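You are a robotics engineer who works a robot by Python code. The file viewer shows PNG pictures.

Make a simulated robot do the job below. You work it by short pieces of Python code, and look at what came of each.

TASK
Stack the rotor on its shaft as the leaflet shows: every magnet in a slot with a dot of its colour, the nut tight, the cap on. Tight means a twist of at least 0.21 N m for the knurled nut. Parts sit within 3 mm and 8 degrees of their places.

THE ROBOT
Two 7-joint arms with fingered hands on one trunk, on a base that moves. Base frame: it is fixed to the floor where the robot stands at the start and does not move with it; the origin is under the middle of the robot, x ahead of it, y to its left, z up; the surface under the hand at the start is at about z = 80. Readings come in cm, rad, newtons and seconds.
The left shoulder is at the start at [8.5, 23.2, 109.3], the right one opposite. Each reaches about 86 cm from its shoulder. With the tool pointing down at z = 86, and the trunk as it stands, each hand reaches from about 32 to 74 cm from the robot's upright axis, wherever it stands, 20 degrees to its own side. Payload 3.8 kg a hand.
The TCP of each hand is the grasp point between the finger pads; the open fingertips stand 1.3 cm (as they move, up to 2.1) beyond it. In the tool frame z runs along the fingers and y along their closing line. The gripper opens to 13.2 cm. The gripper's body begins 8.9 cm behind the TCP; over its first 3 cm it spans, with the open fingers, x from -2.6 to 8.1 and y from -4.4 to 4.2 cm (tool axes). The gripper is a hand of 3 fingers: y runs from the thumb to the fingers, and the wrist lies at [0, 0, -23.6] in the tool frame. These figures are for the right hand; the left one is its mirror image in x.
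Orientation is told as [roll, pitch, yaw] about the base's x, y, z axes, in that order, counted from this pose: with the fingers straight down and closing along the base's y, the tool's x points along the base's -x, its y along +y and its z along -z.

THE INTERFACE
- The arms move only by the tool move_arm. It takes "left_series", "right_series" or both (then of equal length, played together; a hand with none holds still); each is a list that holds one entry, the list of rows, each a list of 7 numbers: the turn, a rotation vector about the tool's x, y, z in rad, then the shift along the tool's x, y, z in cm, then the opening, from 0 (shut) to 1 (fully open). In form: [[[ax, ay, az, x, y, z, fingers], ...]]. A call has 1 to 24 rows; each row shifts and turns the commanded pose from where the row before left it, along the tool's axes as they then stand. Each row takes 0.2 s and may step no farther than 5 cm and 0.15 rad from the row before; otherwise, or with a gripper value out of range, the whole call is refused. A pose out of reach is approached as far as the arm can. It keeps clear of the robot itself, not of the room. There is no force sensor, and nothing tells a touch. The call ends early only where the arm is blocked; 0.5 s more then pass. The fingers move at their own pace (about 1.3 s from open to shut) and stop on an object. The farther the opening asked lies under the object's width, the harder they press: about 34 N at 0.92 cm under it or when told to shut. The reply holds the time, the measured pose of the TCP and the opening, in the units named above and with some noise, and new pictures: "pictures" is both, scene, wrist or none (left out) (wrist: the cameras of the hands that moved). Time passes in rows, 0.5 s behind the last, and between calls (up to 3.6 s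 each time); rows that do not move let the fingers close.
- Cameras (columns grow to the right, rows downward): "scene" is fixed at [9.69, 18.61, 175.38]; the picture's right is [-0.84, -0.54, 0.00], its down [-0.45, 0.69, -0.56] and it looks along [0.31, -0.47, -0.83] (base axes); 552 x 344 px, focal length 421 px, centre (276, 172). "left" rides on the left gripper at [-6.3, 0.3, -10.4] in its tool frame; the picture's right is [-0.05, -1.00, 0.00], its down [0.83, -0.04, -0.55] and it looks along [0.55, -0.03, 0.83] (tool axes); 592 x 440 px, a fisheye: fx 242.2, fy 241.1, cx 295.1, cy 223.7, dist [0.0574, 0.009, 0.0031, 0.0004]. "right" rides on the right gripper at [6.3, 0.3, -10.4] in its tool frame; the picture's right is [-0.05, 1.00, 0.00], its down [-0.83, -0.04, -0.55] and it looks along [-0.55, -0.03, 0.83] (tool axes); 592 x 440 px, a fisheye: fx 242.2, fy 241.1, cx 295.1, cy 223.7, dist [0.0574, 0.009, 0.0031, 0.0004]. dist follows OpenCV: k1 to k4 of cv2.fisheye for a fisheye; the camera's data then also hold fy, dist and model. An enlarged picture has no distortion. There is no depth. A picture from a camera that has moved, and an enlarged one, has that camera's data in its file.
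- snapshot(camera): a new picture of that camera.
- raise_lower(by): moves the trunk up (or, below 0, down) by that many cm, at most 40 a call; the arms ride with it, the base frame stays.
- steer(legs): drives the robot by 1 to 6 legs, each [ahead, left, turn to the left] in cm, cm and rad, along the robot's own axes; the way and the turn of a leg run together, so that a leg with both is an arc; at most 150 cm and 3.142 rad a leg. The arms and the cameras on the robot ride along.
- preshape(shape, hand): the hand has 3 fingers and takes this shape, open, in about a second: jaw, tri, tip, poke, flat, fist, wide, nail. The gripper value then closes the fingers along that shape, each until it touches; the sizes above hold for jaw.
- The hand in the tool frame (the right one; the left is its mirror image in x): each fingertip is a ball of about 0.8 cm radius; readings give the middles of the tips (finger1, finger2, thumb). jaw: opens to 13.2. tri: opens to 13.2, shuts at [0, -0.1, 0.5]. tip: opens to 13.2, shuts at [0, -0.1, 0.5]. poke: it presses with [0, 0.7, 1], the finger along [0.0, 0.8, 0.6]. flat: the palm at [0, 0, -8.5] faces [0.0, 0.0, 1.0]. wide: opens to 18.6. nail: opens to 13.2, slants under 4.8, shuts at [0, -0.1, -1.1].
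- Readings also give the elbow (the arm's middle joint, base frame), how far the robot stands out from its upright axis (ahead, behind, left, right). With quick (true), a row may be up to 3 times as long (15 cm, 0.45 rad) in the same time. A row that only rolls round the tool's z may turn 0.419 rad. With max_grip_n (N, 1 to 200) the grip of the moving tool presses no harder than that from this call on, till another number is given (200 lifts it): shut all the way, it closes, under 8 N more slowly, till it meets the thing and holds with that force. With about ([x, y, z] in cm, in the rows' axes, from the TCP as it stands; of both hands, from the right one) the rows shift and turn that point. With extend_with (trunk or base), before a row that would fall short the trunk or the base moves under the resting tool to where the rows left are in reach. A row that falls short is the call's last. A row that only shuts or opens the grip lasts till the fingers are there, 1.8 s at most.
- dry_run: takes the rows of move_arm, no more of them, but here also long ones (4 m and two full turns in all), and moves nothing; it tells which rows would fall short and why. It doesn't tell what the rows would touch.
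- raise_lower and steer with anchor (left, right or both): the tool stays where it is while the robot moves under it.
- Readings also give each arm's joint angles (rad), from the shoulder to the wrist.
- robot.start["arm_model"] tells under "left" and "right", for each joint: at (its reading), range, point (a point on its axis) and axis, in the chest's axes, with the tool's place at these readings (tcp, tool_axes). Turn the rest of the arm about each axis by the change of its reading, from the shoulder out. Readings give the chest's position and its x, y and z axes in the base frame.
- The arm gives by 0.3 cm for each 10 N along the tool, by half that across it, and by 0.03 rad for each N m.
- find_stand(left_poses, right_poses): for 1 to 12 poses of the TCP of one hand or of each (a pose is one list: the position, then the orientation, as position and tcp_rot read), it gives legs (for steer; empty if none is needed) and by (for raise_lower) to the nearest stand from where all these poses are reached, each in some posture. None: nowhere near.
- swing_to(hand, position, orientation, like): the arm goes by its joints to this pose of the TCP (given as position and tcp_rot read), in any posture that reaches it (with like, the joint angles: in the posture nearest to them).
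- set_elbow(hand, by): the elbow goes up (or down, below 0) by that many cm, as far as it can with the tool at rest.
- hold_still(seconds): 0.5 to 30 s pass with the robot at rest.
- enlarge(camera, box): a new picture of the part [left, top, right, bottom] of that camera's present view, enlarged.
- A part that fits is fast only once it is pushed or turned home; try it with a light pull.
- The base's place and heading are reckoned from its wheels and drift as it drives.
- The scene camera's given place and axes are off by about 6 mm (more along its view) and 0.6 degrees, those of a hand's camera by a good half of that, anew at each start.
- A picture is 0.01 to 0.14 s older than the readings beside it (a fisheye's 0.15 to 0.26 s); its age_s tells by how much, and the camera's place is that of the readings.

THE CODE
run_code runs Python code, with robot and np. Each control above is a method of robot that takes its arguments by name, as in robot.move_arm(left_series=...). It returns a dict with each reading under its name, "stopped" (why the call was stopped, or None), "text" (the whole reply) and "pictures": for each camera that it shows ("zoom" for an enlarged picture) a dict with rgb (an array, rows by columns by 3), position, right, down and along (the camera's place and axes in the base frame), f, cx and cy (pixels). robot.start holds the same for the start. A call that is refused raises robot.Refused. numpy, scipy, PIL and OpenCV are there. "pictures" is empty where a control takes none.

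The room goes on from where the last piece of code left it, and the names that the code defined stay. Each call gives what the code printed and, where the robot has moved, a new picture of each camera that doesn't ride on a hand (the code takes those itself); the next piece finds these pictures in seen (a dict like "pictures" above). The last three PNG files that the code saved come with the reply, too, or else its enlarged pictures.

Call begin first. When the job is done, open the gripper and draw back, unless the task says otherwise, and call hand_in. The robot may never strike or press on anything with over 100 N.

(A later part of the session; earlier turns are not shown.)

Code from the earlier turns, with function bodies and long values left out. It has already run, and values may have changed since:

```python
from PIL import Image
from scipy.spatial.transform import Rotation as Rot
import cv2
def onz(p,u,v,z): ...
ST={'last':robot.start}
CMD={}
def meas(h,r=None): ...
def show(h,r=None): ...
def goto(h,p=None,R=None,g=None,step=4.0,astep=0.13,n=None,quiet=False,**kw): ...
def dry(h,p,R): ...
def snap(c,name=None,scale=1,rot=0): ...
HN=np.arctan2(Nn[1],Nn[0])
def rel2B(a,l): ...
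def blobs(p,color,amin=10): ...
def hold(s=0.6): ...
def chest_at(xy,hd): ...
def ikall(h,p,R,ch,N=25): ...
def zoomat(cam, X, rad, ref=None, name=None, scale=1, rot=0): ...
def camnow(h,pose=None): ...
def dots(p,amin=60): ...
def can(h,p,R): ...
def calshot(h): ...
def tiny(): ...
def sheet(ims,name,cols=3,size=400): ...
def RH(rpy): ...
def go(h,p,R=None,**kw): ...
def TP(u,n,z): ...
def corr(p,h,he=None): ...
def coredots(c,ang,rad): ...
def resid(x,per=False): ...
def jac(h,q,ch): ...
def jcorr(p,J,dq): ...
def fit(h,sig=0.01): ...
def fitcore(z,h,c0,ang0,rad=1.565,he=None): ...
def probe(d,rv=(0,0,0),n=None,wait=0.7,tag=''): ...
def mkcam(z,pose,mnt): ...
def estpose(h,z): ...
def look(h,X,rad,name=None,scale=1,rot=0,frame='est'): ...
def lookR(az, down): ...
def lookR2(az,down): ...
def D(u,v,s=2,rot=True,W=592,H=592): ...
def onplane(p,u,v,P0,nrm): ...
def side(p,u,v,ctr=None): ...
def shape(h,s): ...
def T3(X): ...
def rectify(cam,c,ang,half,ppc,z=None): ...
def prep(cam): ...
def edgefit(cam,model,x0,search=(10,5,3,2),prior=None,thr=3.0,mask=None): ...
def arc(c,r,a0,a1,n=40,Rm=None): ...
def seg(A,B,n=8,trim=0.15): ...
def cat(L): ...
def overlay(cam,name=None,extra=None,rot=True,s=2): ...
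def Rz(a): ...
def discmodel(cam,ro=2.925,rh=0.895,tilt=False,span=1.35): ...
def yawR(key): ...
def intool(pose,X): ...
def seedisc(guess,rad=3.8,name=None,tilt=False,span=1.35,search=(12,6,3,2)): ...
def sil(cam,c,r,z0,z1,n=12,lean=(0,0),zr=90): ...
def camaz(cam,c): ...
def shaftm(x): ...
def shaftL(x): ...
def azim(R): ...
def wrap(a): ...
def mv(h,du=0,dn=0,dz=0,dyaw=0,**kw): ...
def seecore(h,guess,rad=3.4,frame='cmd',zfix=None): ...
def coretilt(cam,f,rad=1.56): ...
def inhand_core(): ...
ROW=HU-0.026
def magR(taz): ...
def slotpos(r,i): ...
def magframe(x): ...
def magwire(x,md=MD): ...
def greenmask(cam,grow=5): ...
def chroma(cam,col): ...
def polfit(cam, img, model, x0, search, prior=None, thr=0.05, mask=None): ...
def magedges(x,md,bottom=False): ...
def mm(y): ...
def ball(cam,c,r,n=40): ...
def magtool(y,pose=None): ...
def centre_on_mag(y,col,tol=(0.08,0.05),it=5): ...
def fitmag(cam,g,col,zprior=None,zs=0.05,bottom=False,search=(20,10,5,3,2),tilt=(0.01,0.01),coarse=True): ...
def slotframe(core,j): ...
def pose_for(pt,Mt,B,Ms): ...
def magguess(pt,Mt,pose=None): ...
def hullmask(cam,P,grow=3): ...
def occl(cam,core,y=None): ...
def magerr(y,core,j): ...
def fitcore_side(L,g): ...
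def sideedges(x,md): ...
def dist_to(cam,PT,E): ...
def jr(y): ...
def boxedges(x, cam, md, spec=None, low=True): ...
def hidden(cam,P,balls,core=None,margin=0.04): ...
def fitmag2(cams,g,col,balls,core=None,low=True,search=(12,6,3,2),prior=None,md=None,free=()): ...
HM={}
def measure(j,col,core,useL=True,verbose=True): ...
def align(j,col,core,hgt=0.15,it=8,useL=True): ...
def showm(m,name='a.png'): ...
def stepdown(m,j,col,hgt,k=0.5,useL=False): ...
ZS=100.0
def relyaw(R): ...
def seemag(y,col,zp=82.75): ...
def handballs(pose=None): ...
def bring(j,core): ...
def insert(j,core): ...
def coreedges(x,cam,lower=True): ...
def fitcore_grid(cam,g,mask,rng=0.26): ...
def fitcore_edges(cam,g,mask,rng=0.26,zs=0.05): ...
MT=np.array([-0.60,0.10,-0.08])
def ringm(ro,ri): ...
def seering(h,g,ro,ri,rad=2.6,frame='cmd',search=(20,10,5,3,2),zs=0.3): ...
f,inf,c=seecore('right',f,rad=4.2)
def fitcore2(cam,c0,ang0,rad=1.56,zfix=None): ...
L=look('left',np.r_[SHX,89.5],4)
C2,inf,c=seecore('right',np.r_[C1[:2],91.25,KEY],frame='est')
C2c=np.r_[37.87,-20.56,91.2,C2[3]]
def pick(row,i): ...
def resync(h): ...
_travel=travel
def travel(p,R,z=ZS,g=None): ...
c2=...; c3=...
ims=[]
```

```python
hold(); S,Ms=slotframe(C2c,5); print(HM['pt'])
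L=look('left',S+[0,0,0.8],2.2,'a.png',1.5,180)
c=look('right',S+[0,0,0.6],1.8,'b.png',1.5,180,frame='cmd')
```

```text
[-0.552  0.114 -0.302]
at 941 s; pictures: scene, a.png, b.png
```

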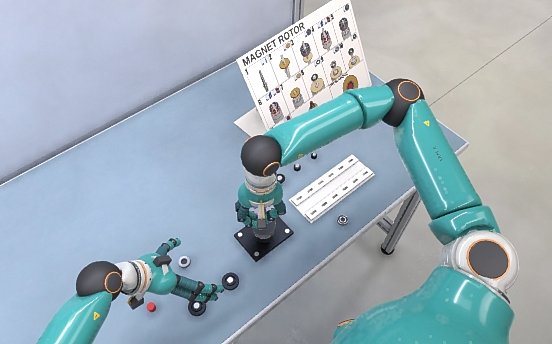

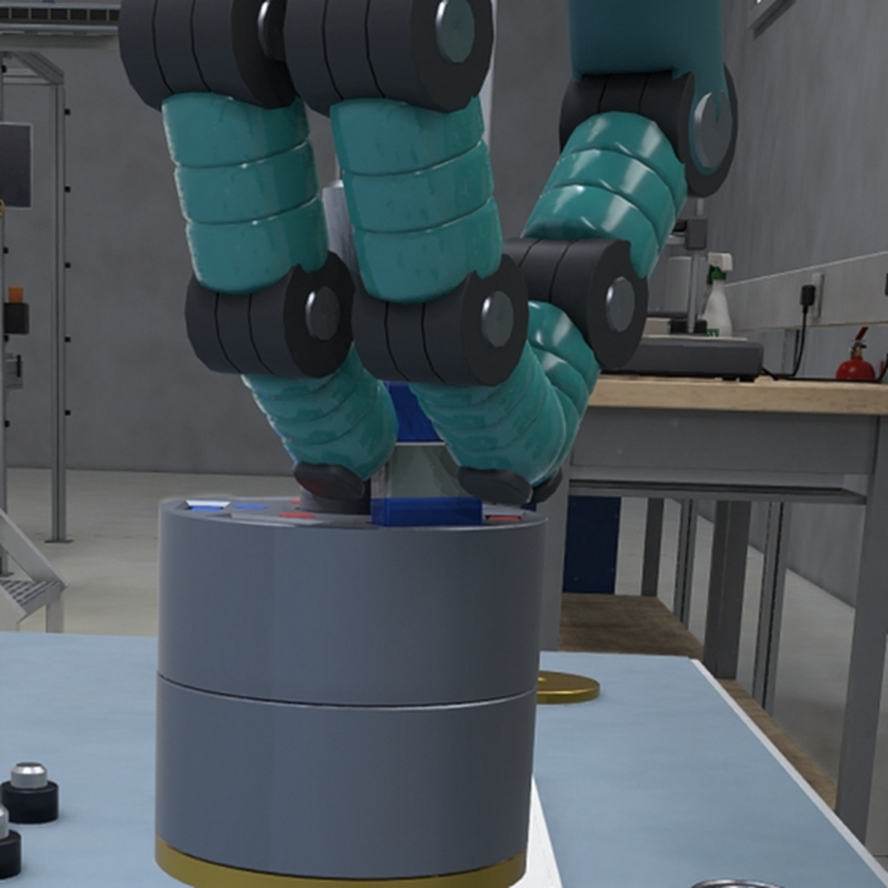

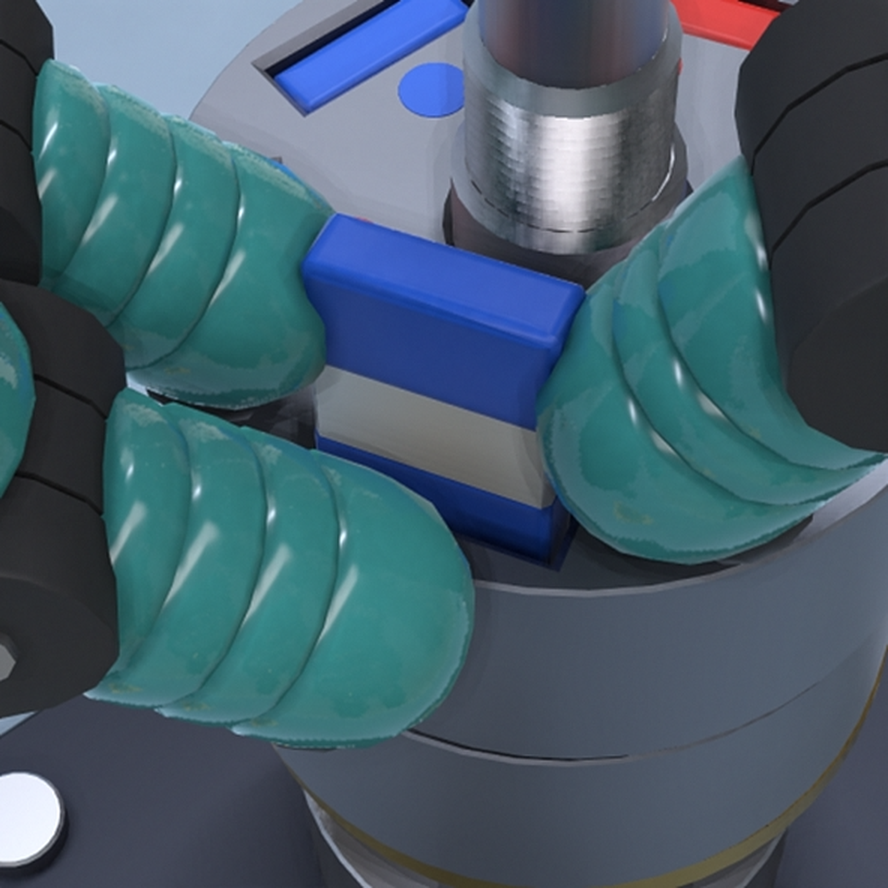

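```python
mv('right',dz=-0.15); goto('right',g=0.16,quiet=True); hold(0.8); mv('right',dz=2.0,step=0.7); hold()
c3=look('right',(S+C2c[:3])/2,3.2,frame='cmd')
travel(TP(64.2,20,101),RH((0,0,0.05)),z=101,g=0.6); hold()
f,inf,c=seecore('right',C2c,rad=3.3,frame='est'); print(f,inf)
L=look('left',C2c[:3]+[0,0,-1.5],4.2)
sheet([c3['rgb'][::-1,::-1],c['rgb'][::-1,::-1],L['rgb'][::-1,::-1]],'b.png',3,500)
```

```text
[ 37.845 -20.671  91.39    2.82 ] (np.float64(0.08), 6)
at 958 s; pictures: scene, b.png
```

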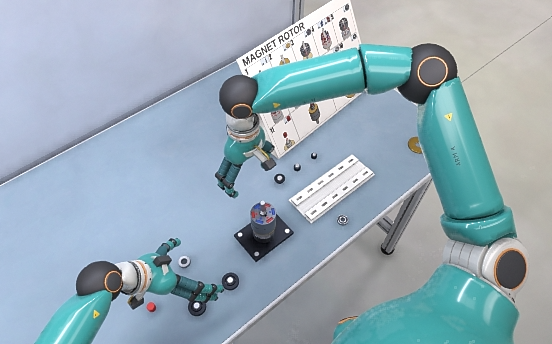

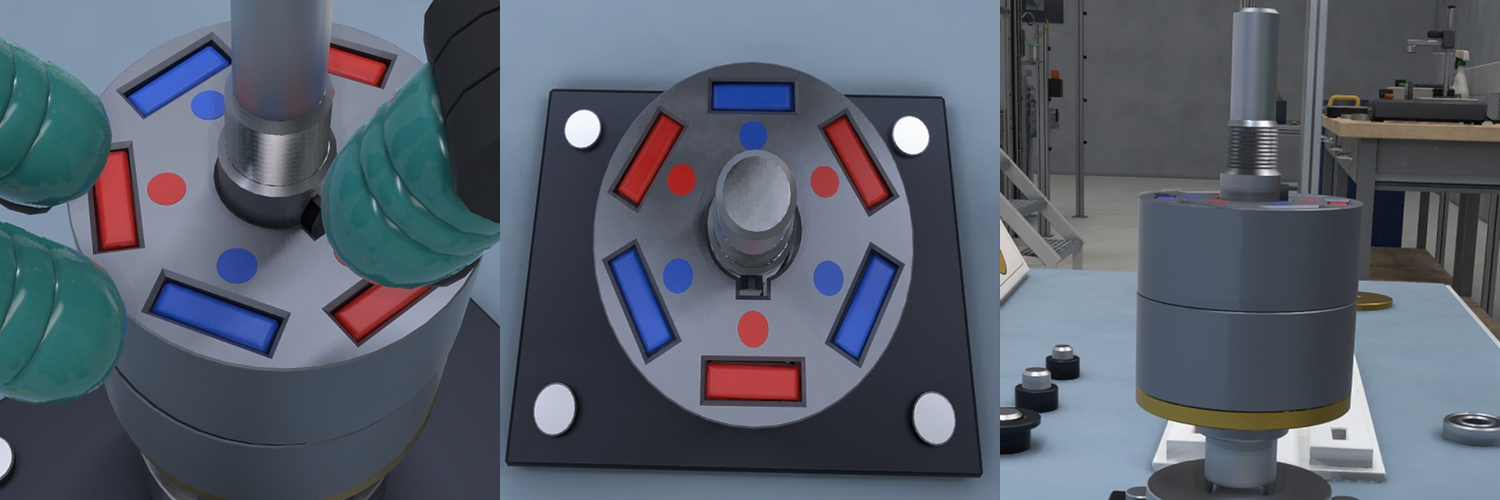

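```python
travel(TP(10.5,8.5,90),RH((0,0,0.3)),z=101,g=0.6)
go('right',TP(10.5,8.5,88),quiet=True,step=3); hold()
p=snap('right','a.png',1.5,180)
B2=look('right',TP(10.5,8.5,80.5),4.5,'b.png',1.5,180); print(ST['last']['right_joint angles'])
```

```text
[2.325, 2.023, -2.035, 1.496, -1.339, 1.433, 1.155]
at 964 s; pictures: scene, a.png, b.png
```

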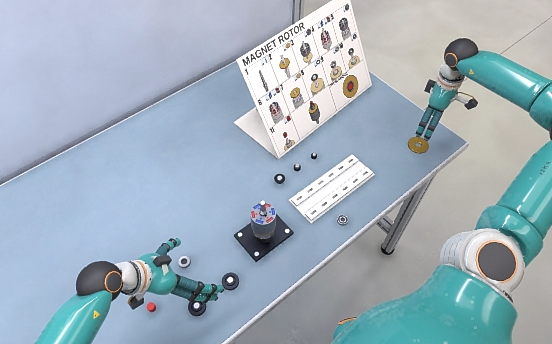

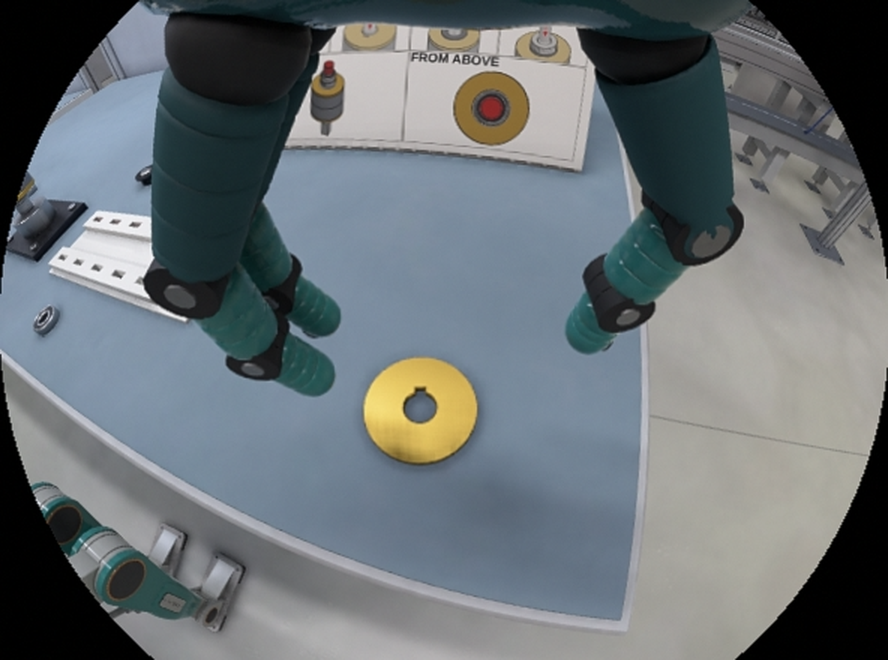

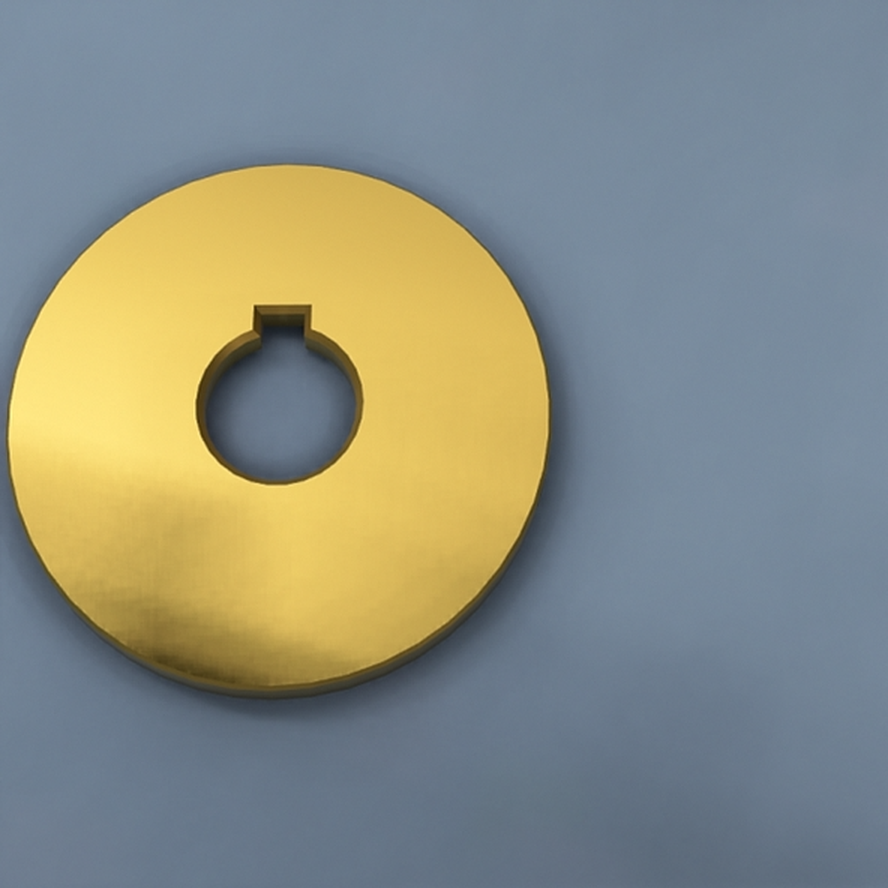

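```python
import inspect
hold(0.6)
p=snap('right','a.png',1.5,180)
s=snap('scene','s.png',2)
c=look('right',TP(12,8.5,80.5),6,'b.png',1.5,180,frame='cmd')
print(T3(CMD['right'][0]), relyaw(CMD['right'][1]))
```

```text
[10.5  8.5 88. ] 0.30000000000000004
at 965 s; pictures: scene, a.png, s.png, b.png
```

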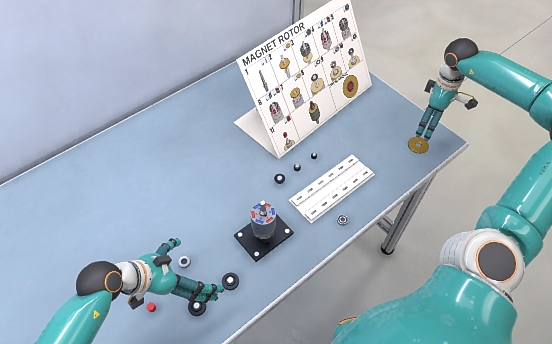

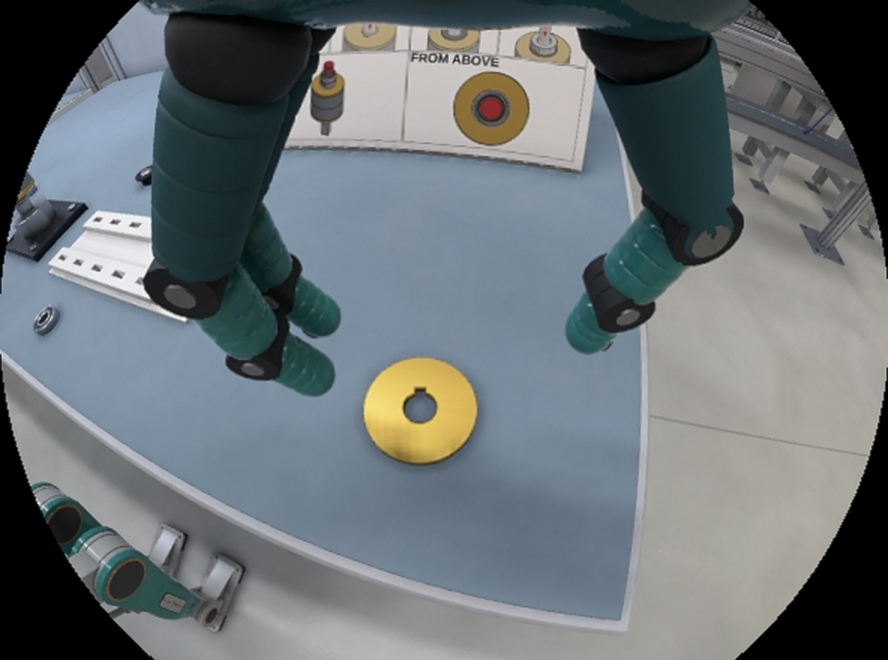

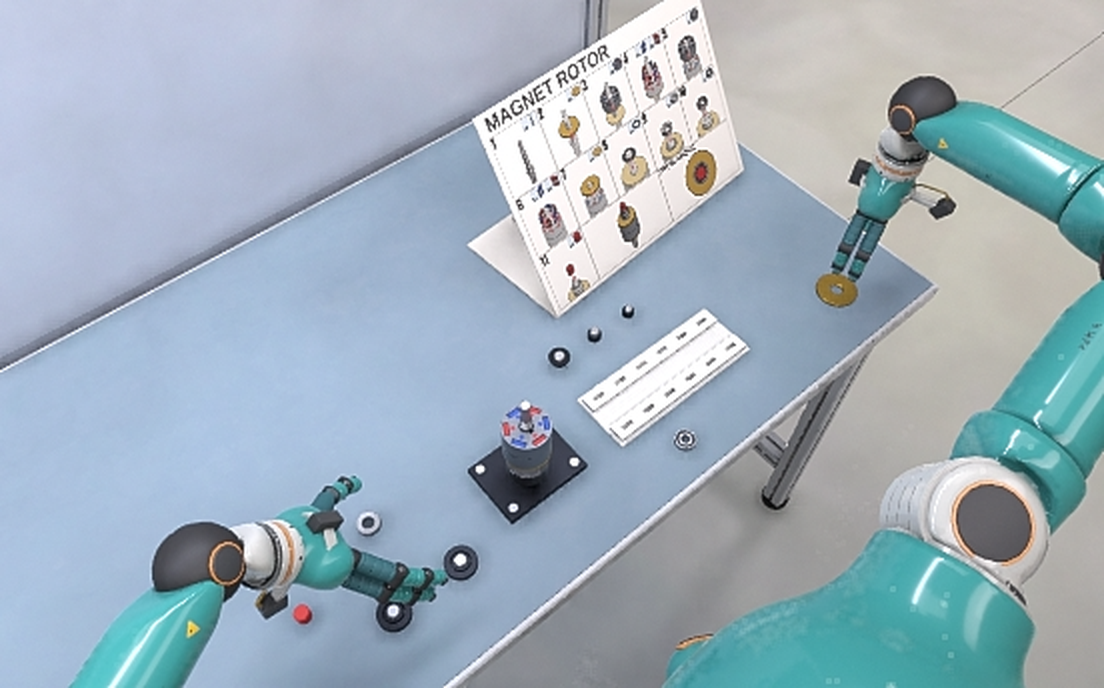

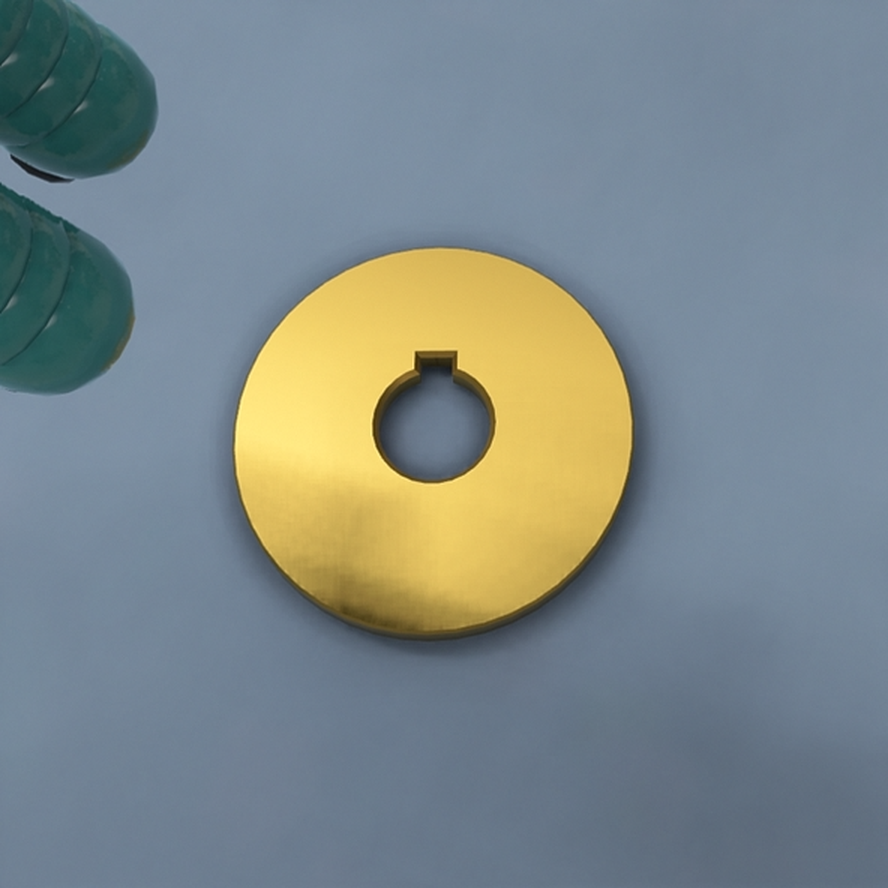

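```python
X=onz(c,*D(434,421,1.5),80.45); K=onz(c,*D(436,352,1.5),80.45)
ka=np.arctan2(*(K-X)[1::-1]); print(T3(X),ka,HN)
f,inf,c=seedisc([*X,ka],name='a.png'); print(T3(f[:3]),f[3],inf)
D2=f.copy()
R=yawR(f[3]); print(relyaw(R))
print(dry('right',np.r_[f[:2],88],Rz(1.5)@CMD['right'][1]))
print(ST['last'].keys())
print(ST['last']['text'][:1500])
```

```text
[12.098  8.303 80.45 ] -0.04519160435384004 -0.3035338331364612
[12.152  8.382 80.145] -0.0415503394911033 {'med': 0.27, 'inl': 95, 'n': 122}
3.4035761472351513
every row is in reach
right fingertips at the last pose, as now bent (base frame): [[10.8, -69.0, 87.8], [11.0, -66.6, 87.8], [20.4, -68.6, 87.9]]
dict_keys(['stopped', 'text', 't', 'left_position', 'left_tcp_rot', 'left_width', 'left_shape', 'left_fingertips', 'left_joint angles', 'left_elbow', 'right_position', 'right_tcp_rot', 'right_width', 'right_shape', 'right_fingertips', 'right_joint angles', 'right_elbow', 'trunk travel left (down, up)', 'robot x, y, heading', 'stands out', 'chest position', 'chest axes', 'pictures'])
t: 964.8
left_position: [43.47, -2.58, 89.86]
left_tcp_rot: [0.002, 0.713, 1.263]
left_width: 13.05
left_shape: jaw
left_fingertips: [[-1.27, 7.38, 0.46], [1.26, 7.37, 0.44], [0.05, -7.51, 0.46]]
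left_joint angles: [1.878, 1.44, -1.424, 1.977, -0.929, 0.853, 0.698]
left_elbow: [35.92, 39.08, 113.0]
right_position: [15.1, -69.7, 88.24]
right_tcp_rot: [-0.005, 0.003, -0.003]
right_width: 7.79
right_shape: jaw
right_fingertips: [[1.14, 4.71, 0.48], [-1.17, 4.65, 0.49], [-0.06, -4.75, 0.42]]
right_joint angles: [2.325, 2.023, -2.035, 1.496, -1.339, 1.433, 1.155]
right_elbow: [-10.92, -55.19, 115.15]
trunk travel left (down, up): [-37.6, 10.6]
robot x, y, heading: [-5.04, 0.56, -0.299]
stands out: [56.1, 28.0, 56.1, 68.9]
chest position: [-1.28, -0.29, 107.29]
chest axes: [[0.8527, -0.2624, -0.4517], [0.2941, 0.9558, 0.0], [0.4318, -0.1329, 0.8921]]
at 965 s; pictures: scene, a.png
```

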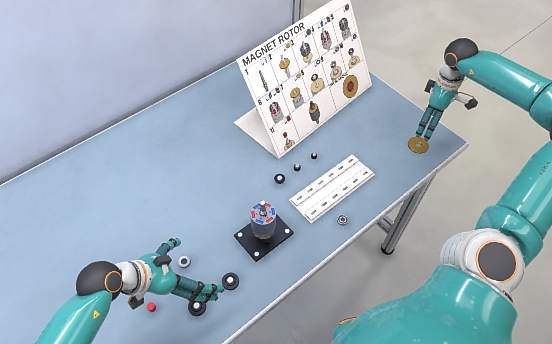

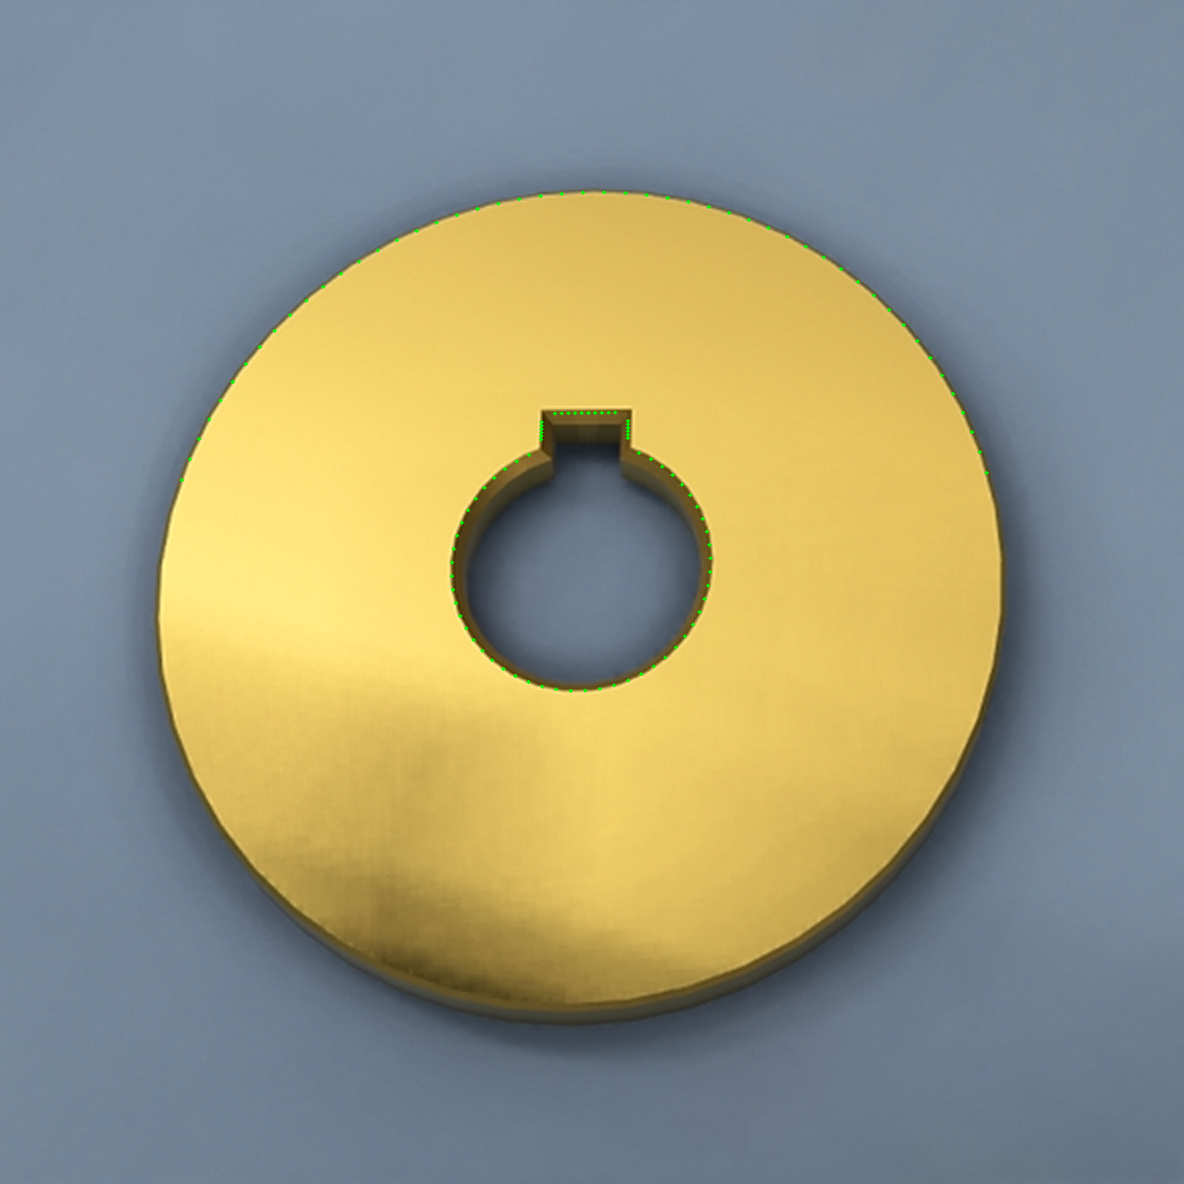

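```python
R0=CMD['right'][1]; Rt=yawR(D2[3])
for k in (1,2):
    go('right',np.r_[D2[:2],88],Rz(k*(relyaw(Rt)-0.3)/2)@R0,astep=0.3 if False else 0.13,quiet=True)
print(resync('right')); go('right',np.r_[D2[:2],85],Rt,quiet=False); hold(0.6)
f,inf,c=seedisc(D2,name='a.png'); print(T3(f[:3]),f[3],inf,intool(CMD['right'],f[:3]))
print(ST['last']['right_joint angles'])
```

```text
(array([-0.051,  0.079,  0.21 ]), array([-0.004,  0.001, -0.002]))
right t 971.4 pos [15.64, -68.55, 85.2] rot [0.004, -0.003, 3.098] w 7.79 stop None
   err [ 0.009 -0.341  0.2  ] [-0.004  0.003 -0.002]
[12.318  8.463 80.454] 257.3061776947978 {'med': 0.49, 'inl': 21, 'n': 122} [ 0.121 -0.14   4.546]
[2.196, 2.012, -1.99, 1.562, -1.321, 1.332, -1.901]
at 972 s; pictures: scene, a.png
```

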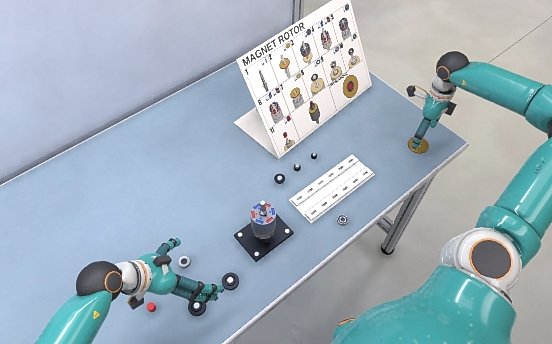

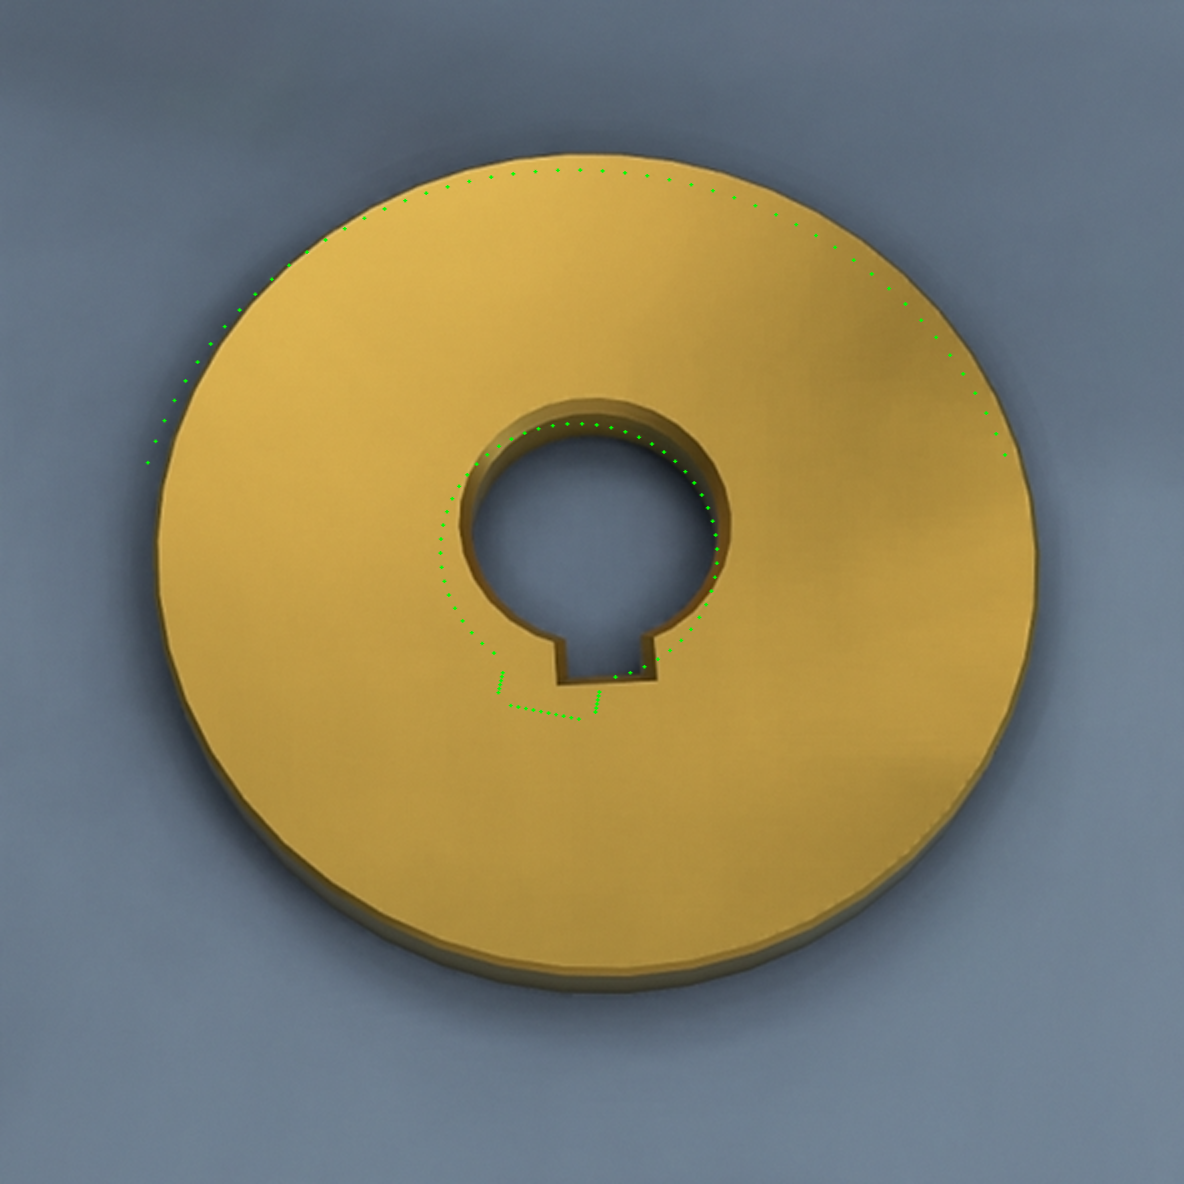

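```python
X=onz(c,*D(596,521),80.25); K=onz(c,*D(607,683),80.25); ka=np.arctan2(*(K-X)[1::-1])
f,inf,c=seedisc([*X,ka],name='a.png',search=(6,3,2)); print(T3(f[:3]),f[3],inf,intool(CMD['right'],f[:3]))
D2=f.copy()
```

```text
[12.373  8.116 80.147] -0.03896345553601735 {'med': 0.29, 'inl': 98, 'n': 122} [-0.201 -0.282  4.853]
at 972 s; pictures: a.png
```

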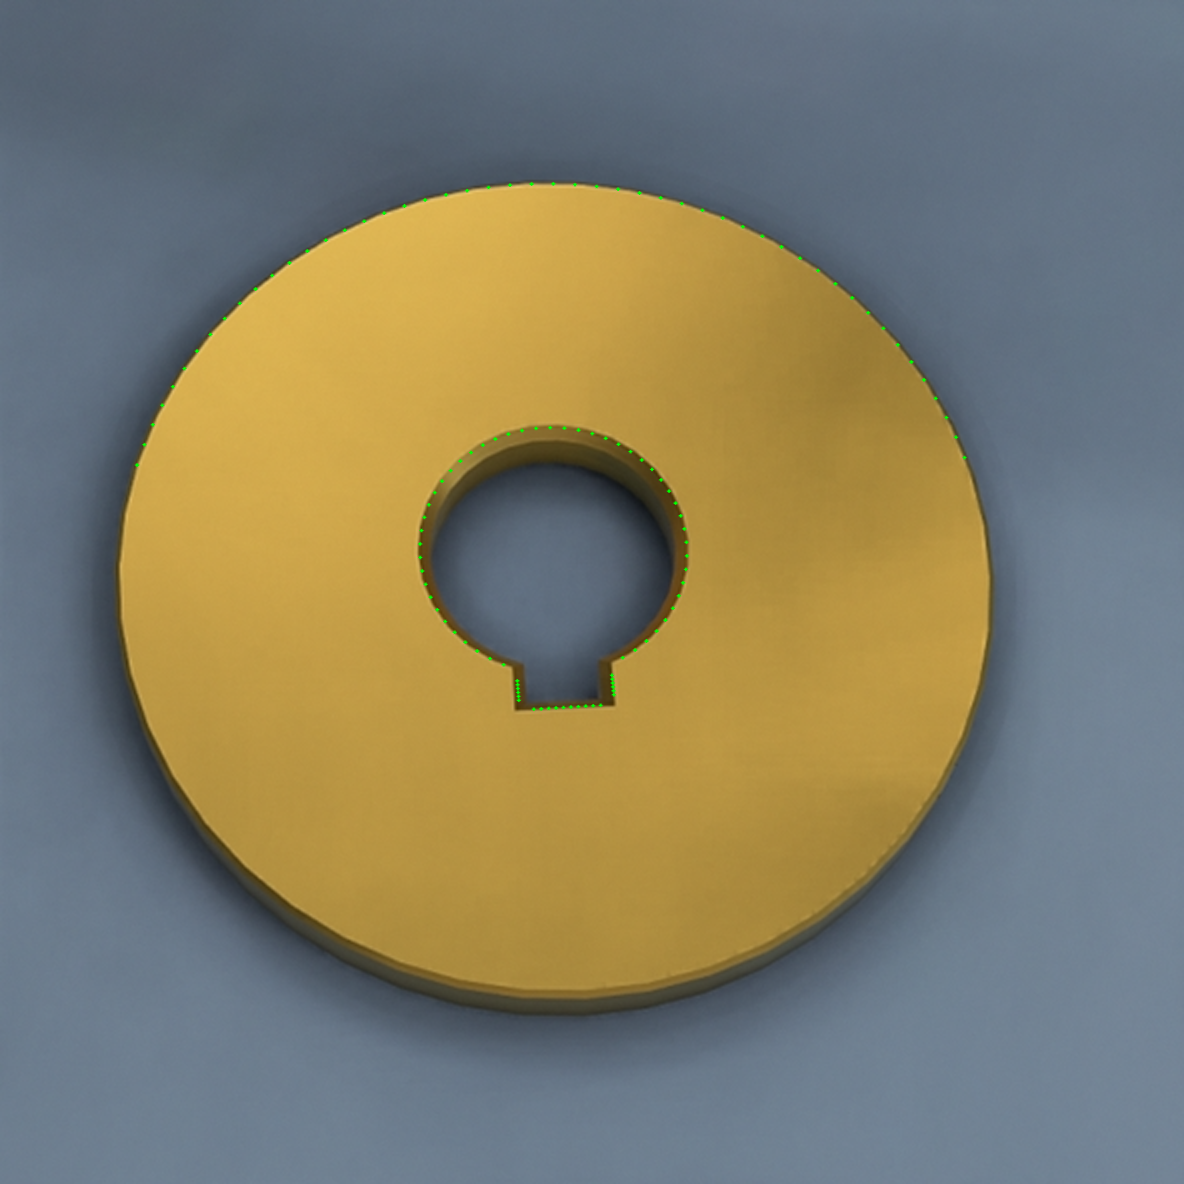

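```python
ims=[]
Rt=yawR(D2[3]); 
go('right',np.r_[D2[:2]-0.1*Rt[:2,1],85],Rt,quiet=True)
shape('right','nail')
for g in (0.58,0.52,0.46,0.40):
    goto('right',g=g,quiet=True); r=hold(0.6); print(g,r['right_width'],r['right_fingertips'])
    p=snap('right'); im=np.asarray(p['rgb']).astype(np.uint8)[::-1,::-1][100:330,130:460]; ims.append(cv2.resize(im,None,fx=2,fy=2,interpolation=cv2.INTER_CUBIC))
Image.fromarray(np.vstack([np.hstack(ims[:2]),np.hstack(ims[2:])])).save('a.png')
```

```text
0.58 7.64 [[1.2, 4.55, 0.49], [-1.18, 4.61, 0.51], [0.06, -4.65, 0.38]]
0.52 6.9 [[1.22, 4.2, 0.24], [-1.19, 4.32, 0.35], [0.01, -4.32, 0.24]]
0.46 6.07 [[1.22, 3.7, -0.19], [-1.17, 3.82, -0.22], [0.05, -3.97, -0.31]]
0.4 5.34 [[1.13, 3.53, -0.68], [-1.24, 3.4, -0.7], [0.04, -3.62, -0.82]]
at 982 s; pictures: scene, a.png
```

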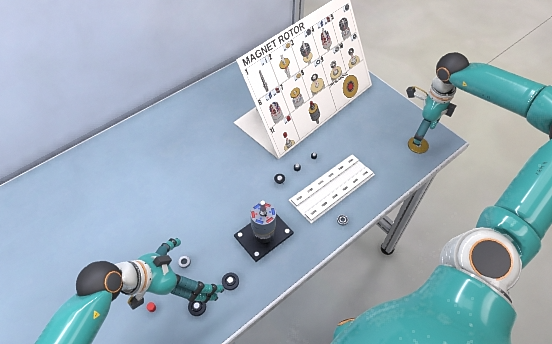

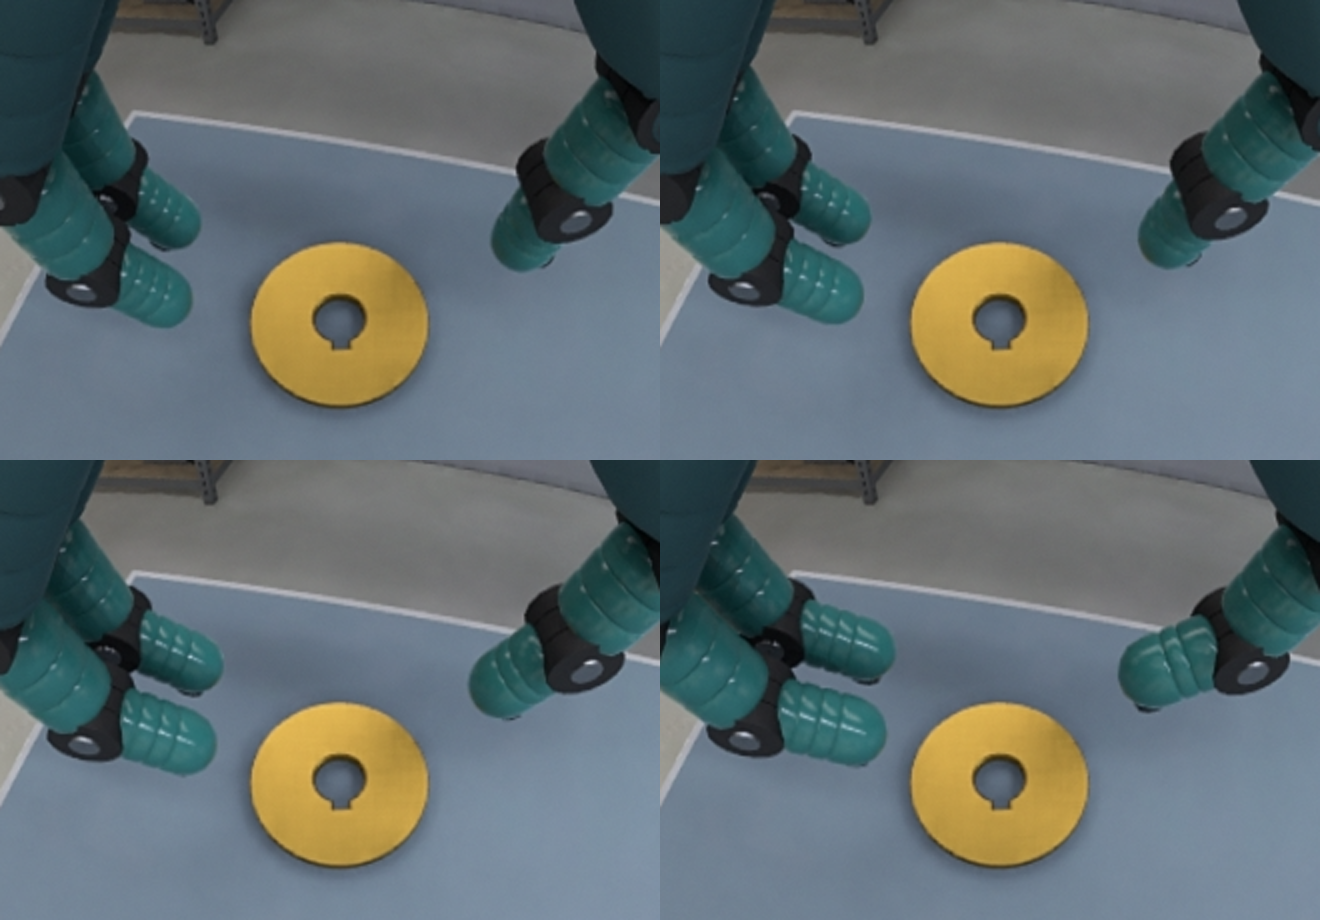

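```python
goto('right',g=0.47,quiet=True)
go('right',np.r_[CMD['right'][0][:2],82.0],quiet=True,step=1.5); hold(0.6)
f,inf,c=seedisc(D2,search=(6,3,2)); print(T3(f[:3]),f[3],inf,intool(CMD['right'],f[:3])); D2=f.copy()
Rt=yawR(D2[3]); go('right',np.r_[D2[:2]-0.0*Rt[:2,1],81.0],Rt,quiet=True,step=0.5); r=hold(0.6); show('right'); print(r['right_fingertips'])
c=look('right',D2[:3],5.5,'a.png',2,180,frame='cmd')
```

```text
[12.313  8.108 80.21 ] -0.0370204948249409 {'med': 0.26, 'inl': 102, 'n': 122} [-0.022  0.156  1.79 ]
right t 985.4 pos [15.38, -68.13, 81.25] rot [0.006, -0.001, 3.098] w 6.15 stop None
[[1.17, 3.91, -0.08], [-1.2, 3.93, -0.02], [-0.08, -3.99, -0.24]]
at 985 s; pictures: scene, a.png
```

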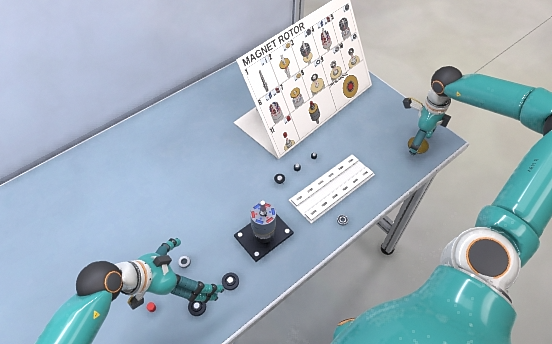

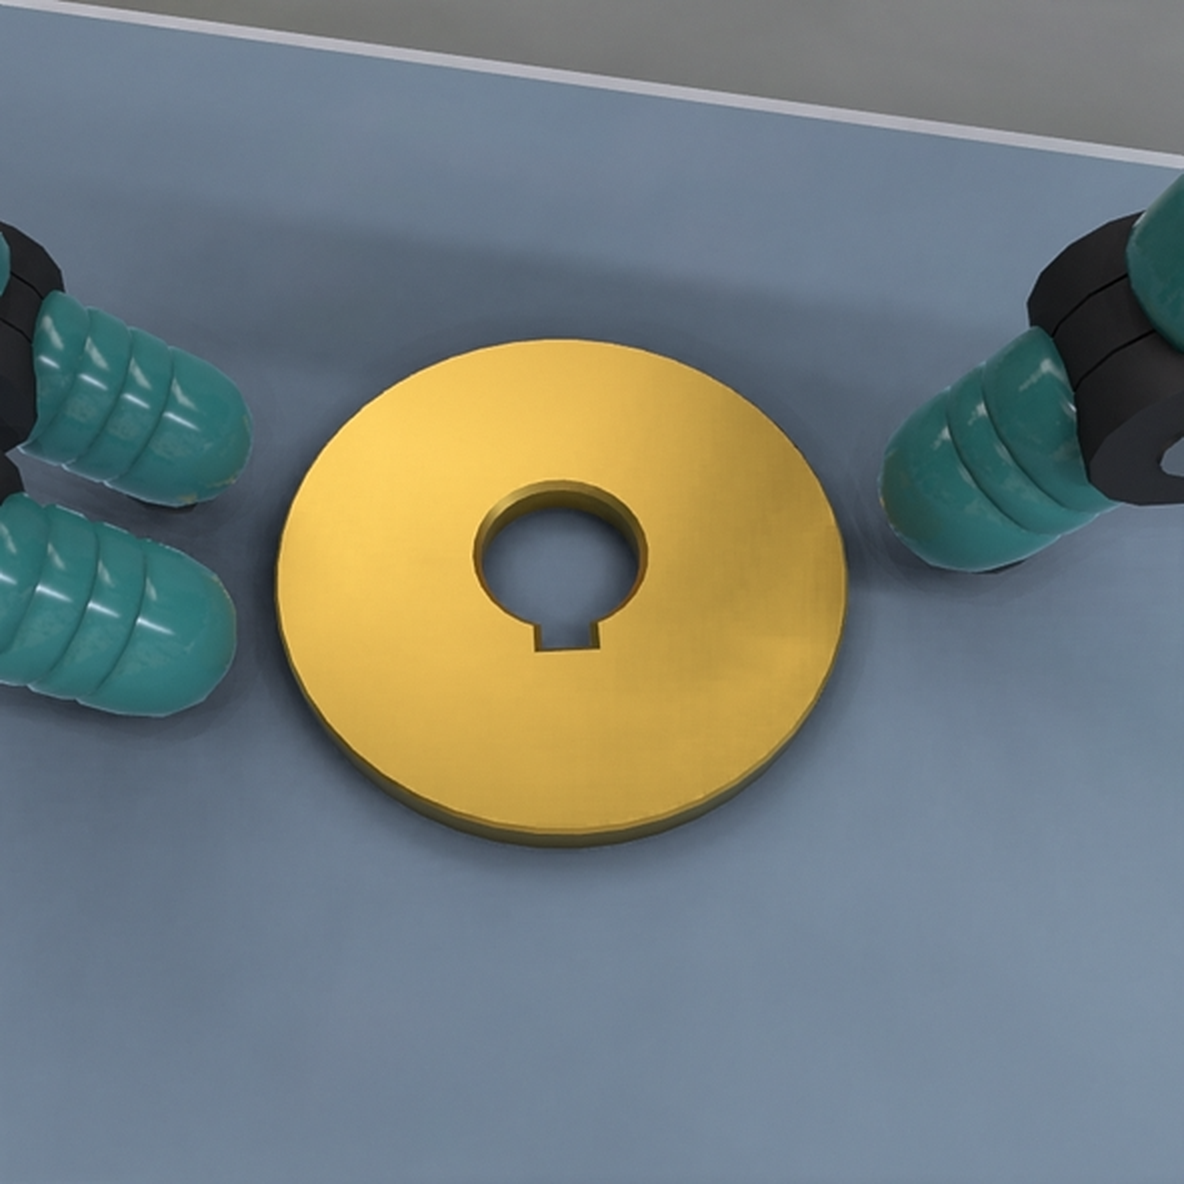

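```python
def avgread(h,n=4):
    P=[];F=[];W=[]
    for i in range(n):
        r=hold(0.5); P.append(r[h+'_position']); F.append(r[h+'_fingertips']); W.append(r[h+'_width'])
    return np.mean(P,0),np.mean(F,0),np.mean(W)
goto('right',g=0.435,quiet=True)
for z in (80.7,80.5,80.35,80.2,80.05):
    goto('right',np.r_[CMD['right'][0][:2],z],quiet=True); hold(0.5); P,F,W=avgread('right',3)
    print(z,round(P[2]-z,2),F[:,1:].ravel(),round(W,2))
c=look('right',D2[:3],5.5,'a.png',2,180,frame='cmd')
```

```text
80.7 0.11 [ 3.58 -0.4   3.56 -0.41 -3.8  -0.52] 5.73
80.5 0.15 [ 3.58 -0.4   3.56 -0.41 -3.8  -0.52] 5.73
80.35 0.25 [ 3.58 -0.4   3.56 -0.41 -3.8  -0.52] 5.73
80.2 0.29 [ 3.58  -0.4    3.56  -0.41  -3.82  -0.607] 5.72
80.05 0.42 [ 3.65  -0.42   3.56  -0.41  -3.72  -0.533] 5.69
at 999 s; pictures: scene, a.png
```

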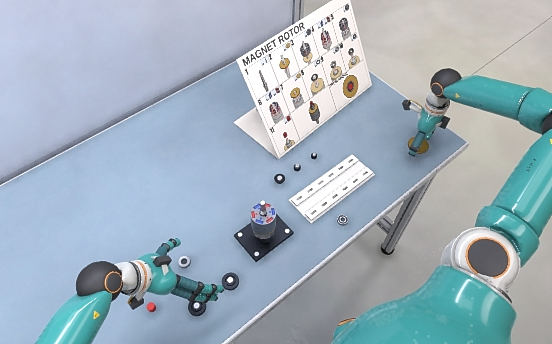

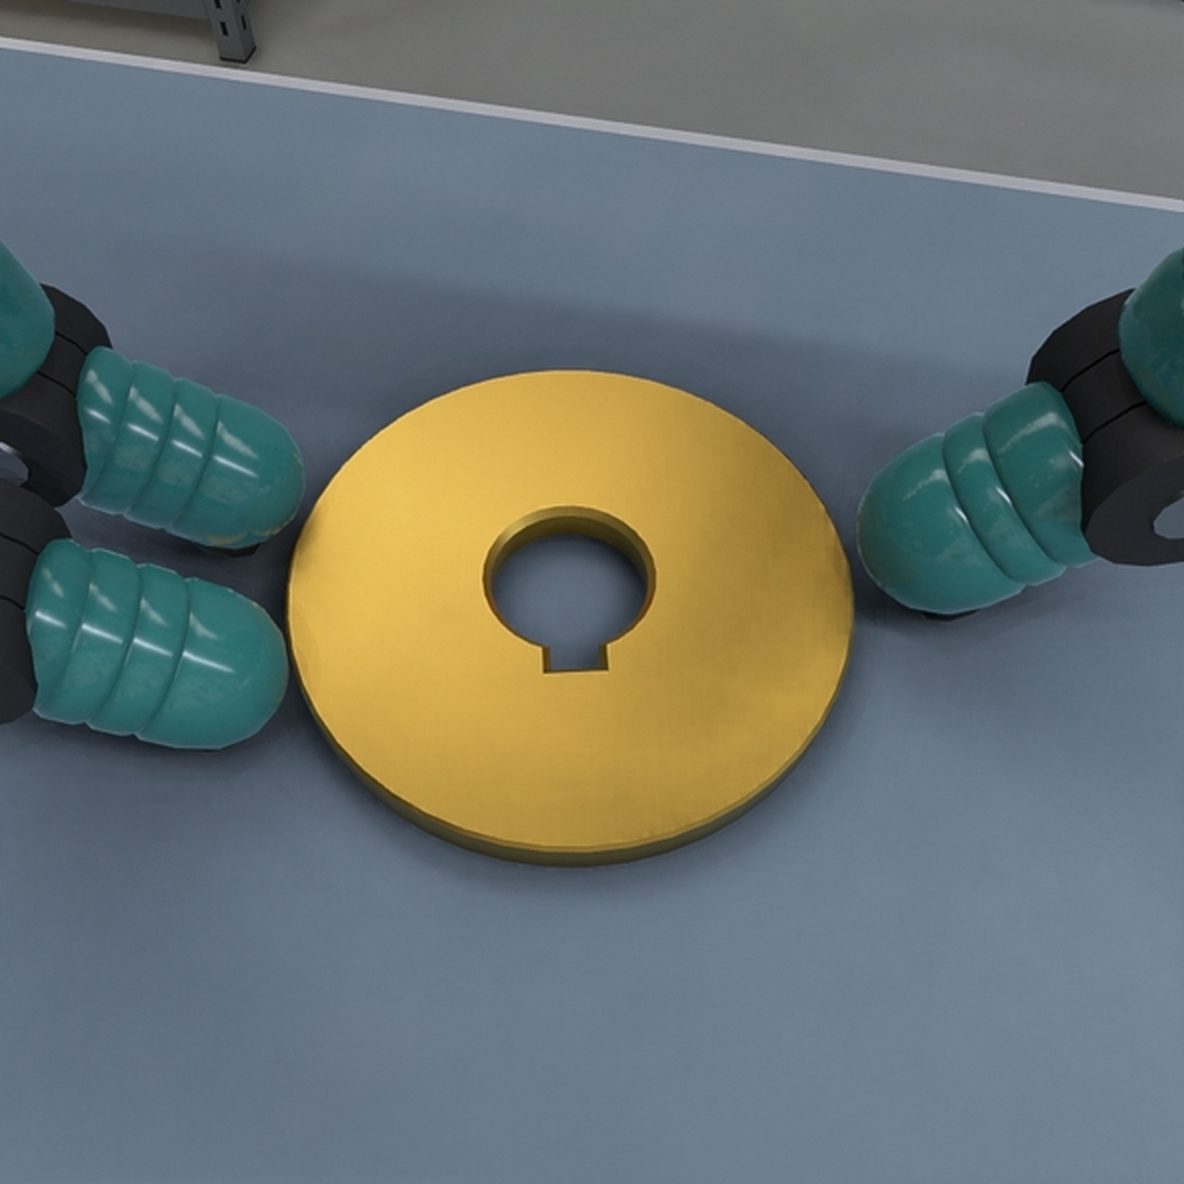

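```python
p=CMD['right'][0].copy()
goto('right',p+[0,0,-0.12],g=0.40,quiet=True,max_grip_n=10); P,F,W=avgread('right',2); print(P[2],F[:,1:].ravel(),W)
goto('right',p+[0,0,-0.3],g=0.0,quiet=True,max_grip_n=10); hold(1.0); P,F,W=avgread('right',2); print(P[2],F[:,1:].ravel(),W)
c=look('right',D2[:3],5.5,'a.png',2,180,frame='cmd')
```

```text
80.285 [ 3.335 -0.66   3.365 -0.635 -3.29  -0.85 ] 5.4
80.14 [ 3.26 -0.69  3.37 -0.64 -3.43 -0.94] 5.24
at 1003 s; pictures: scene, a.png
```

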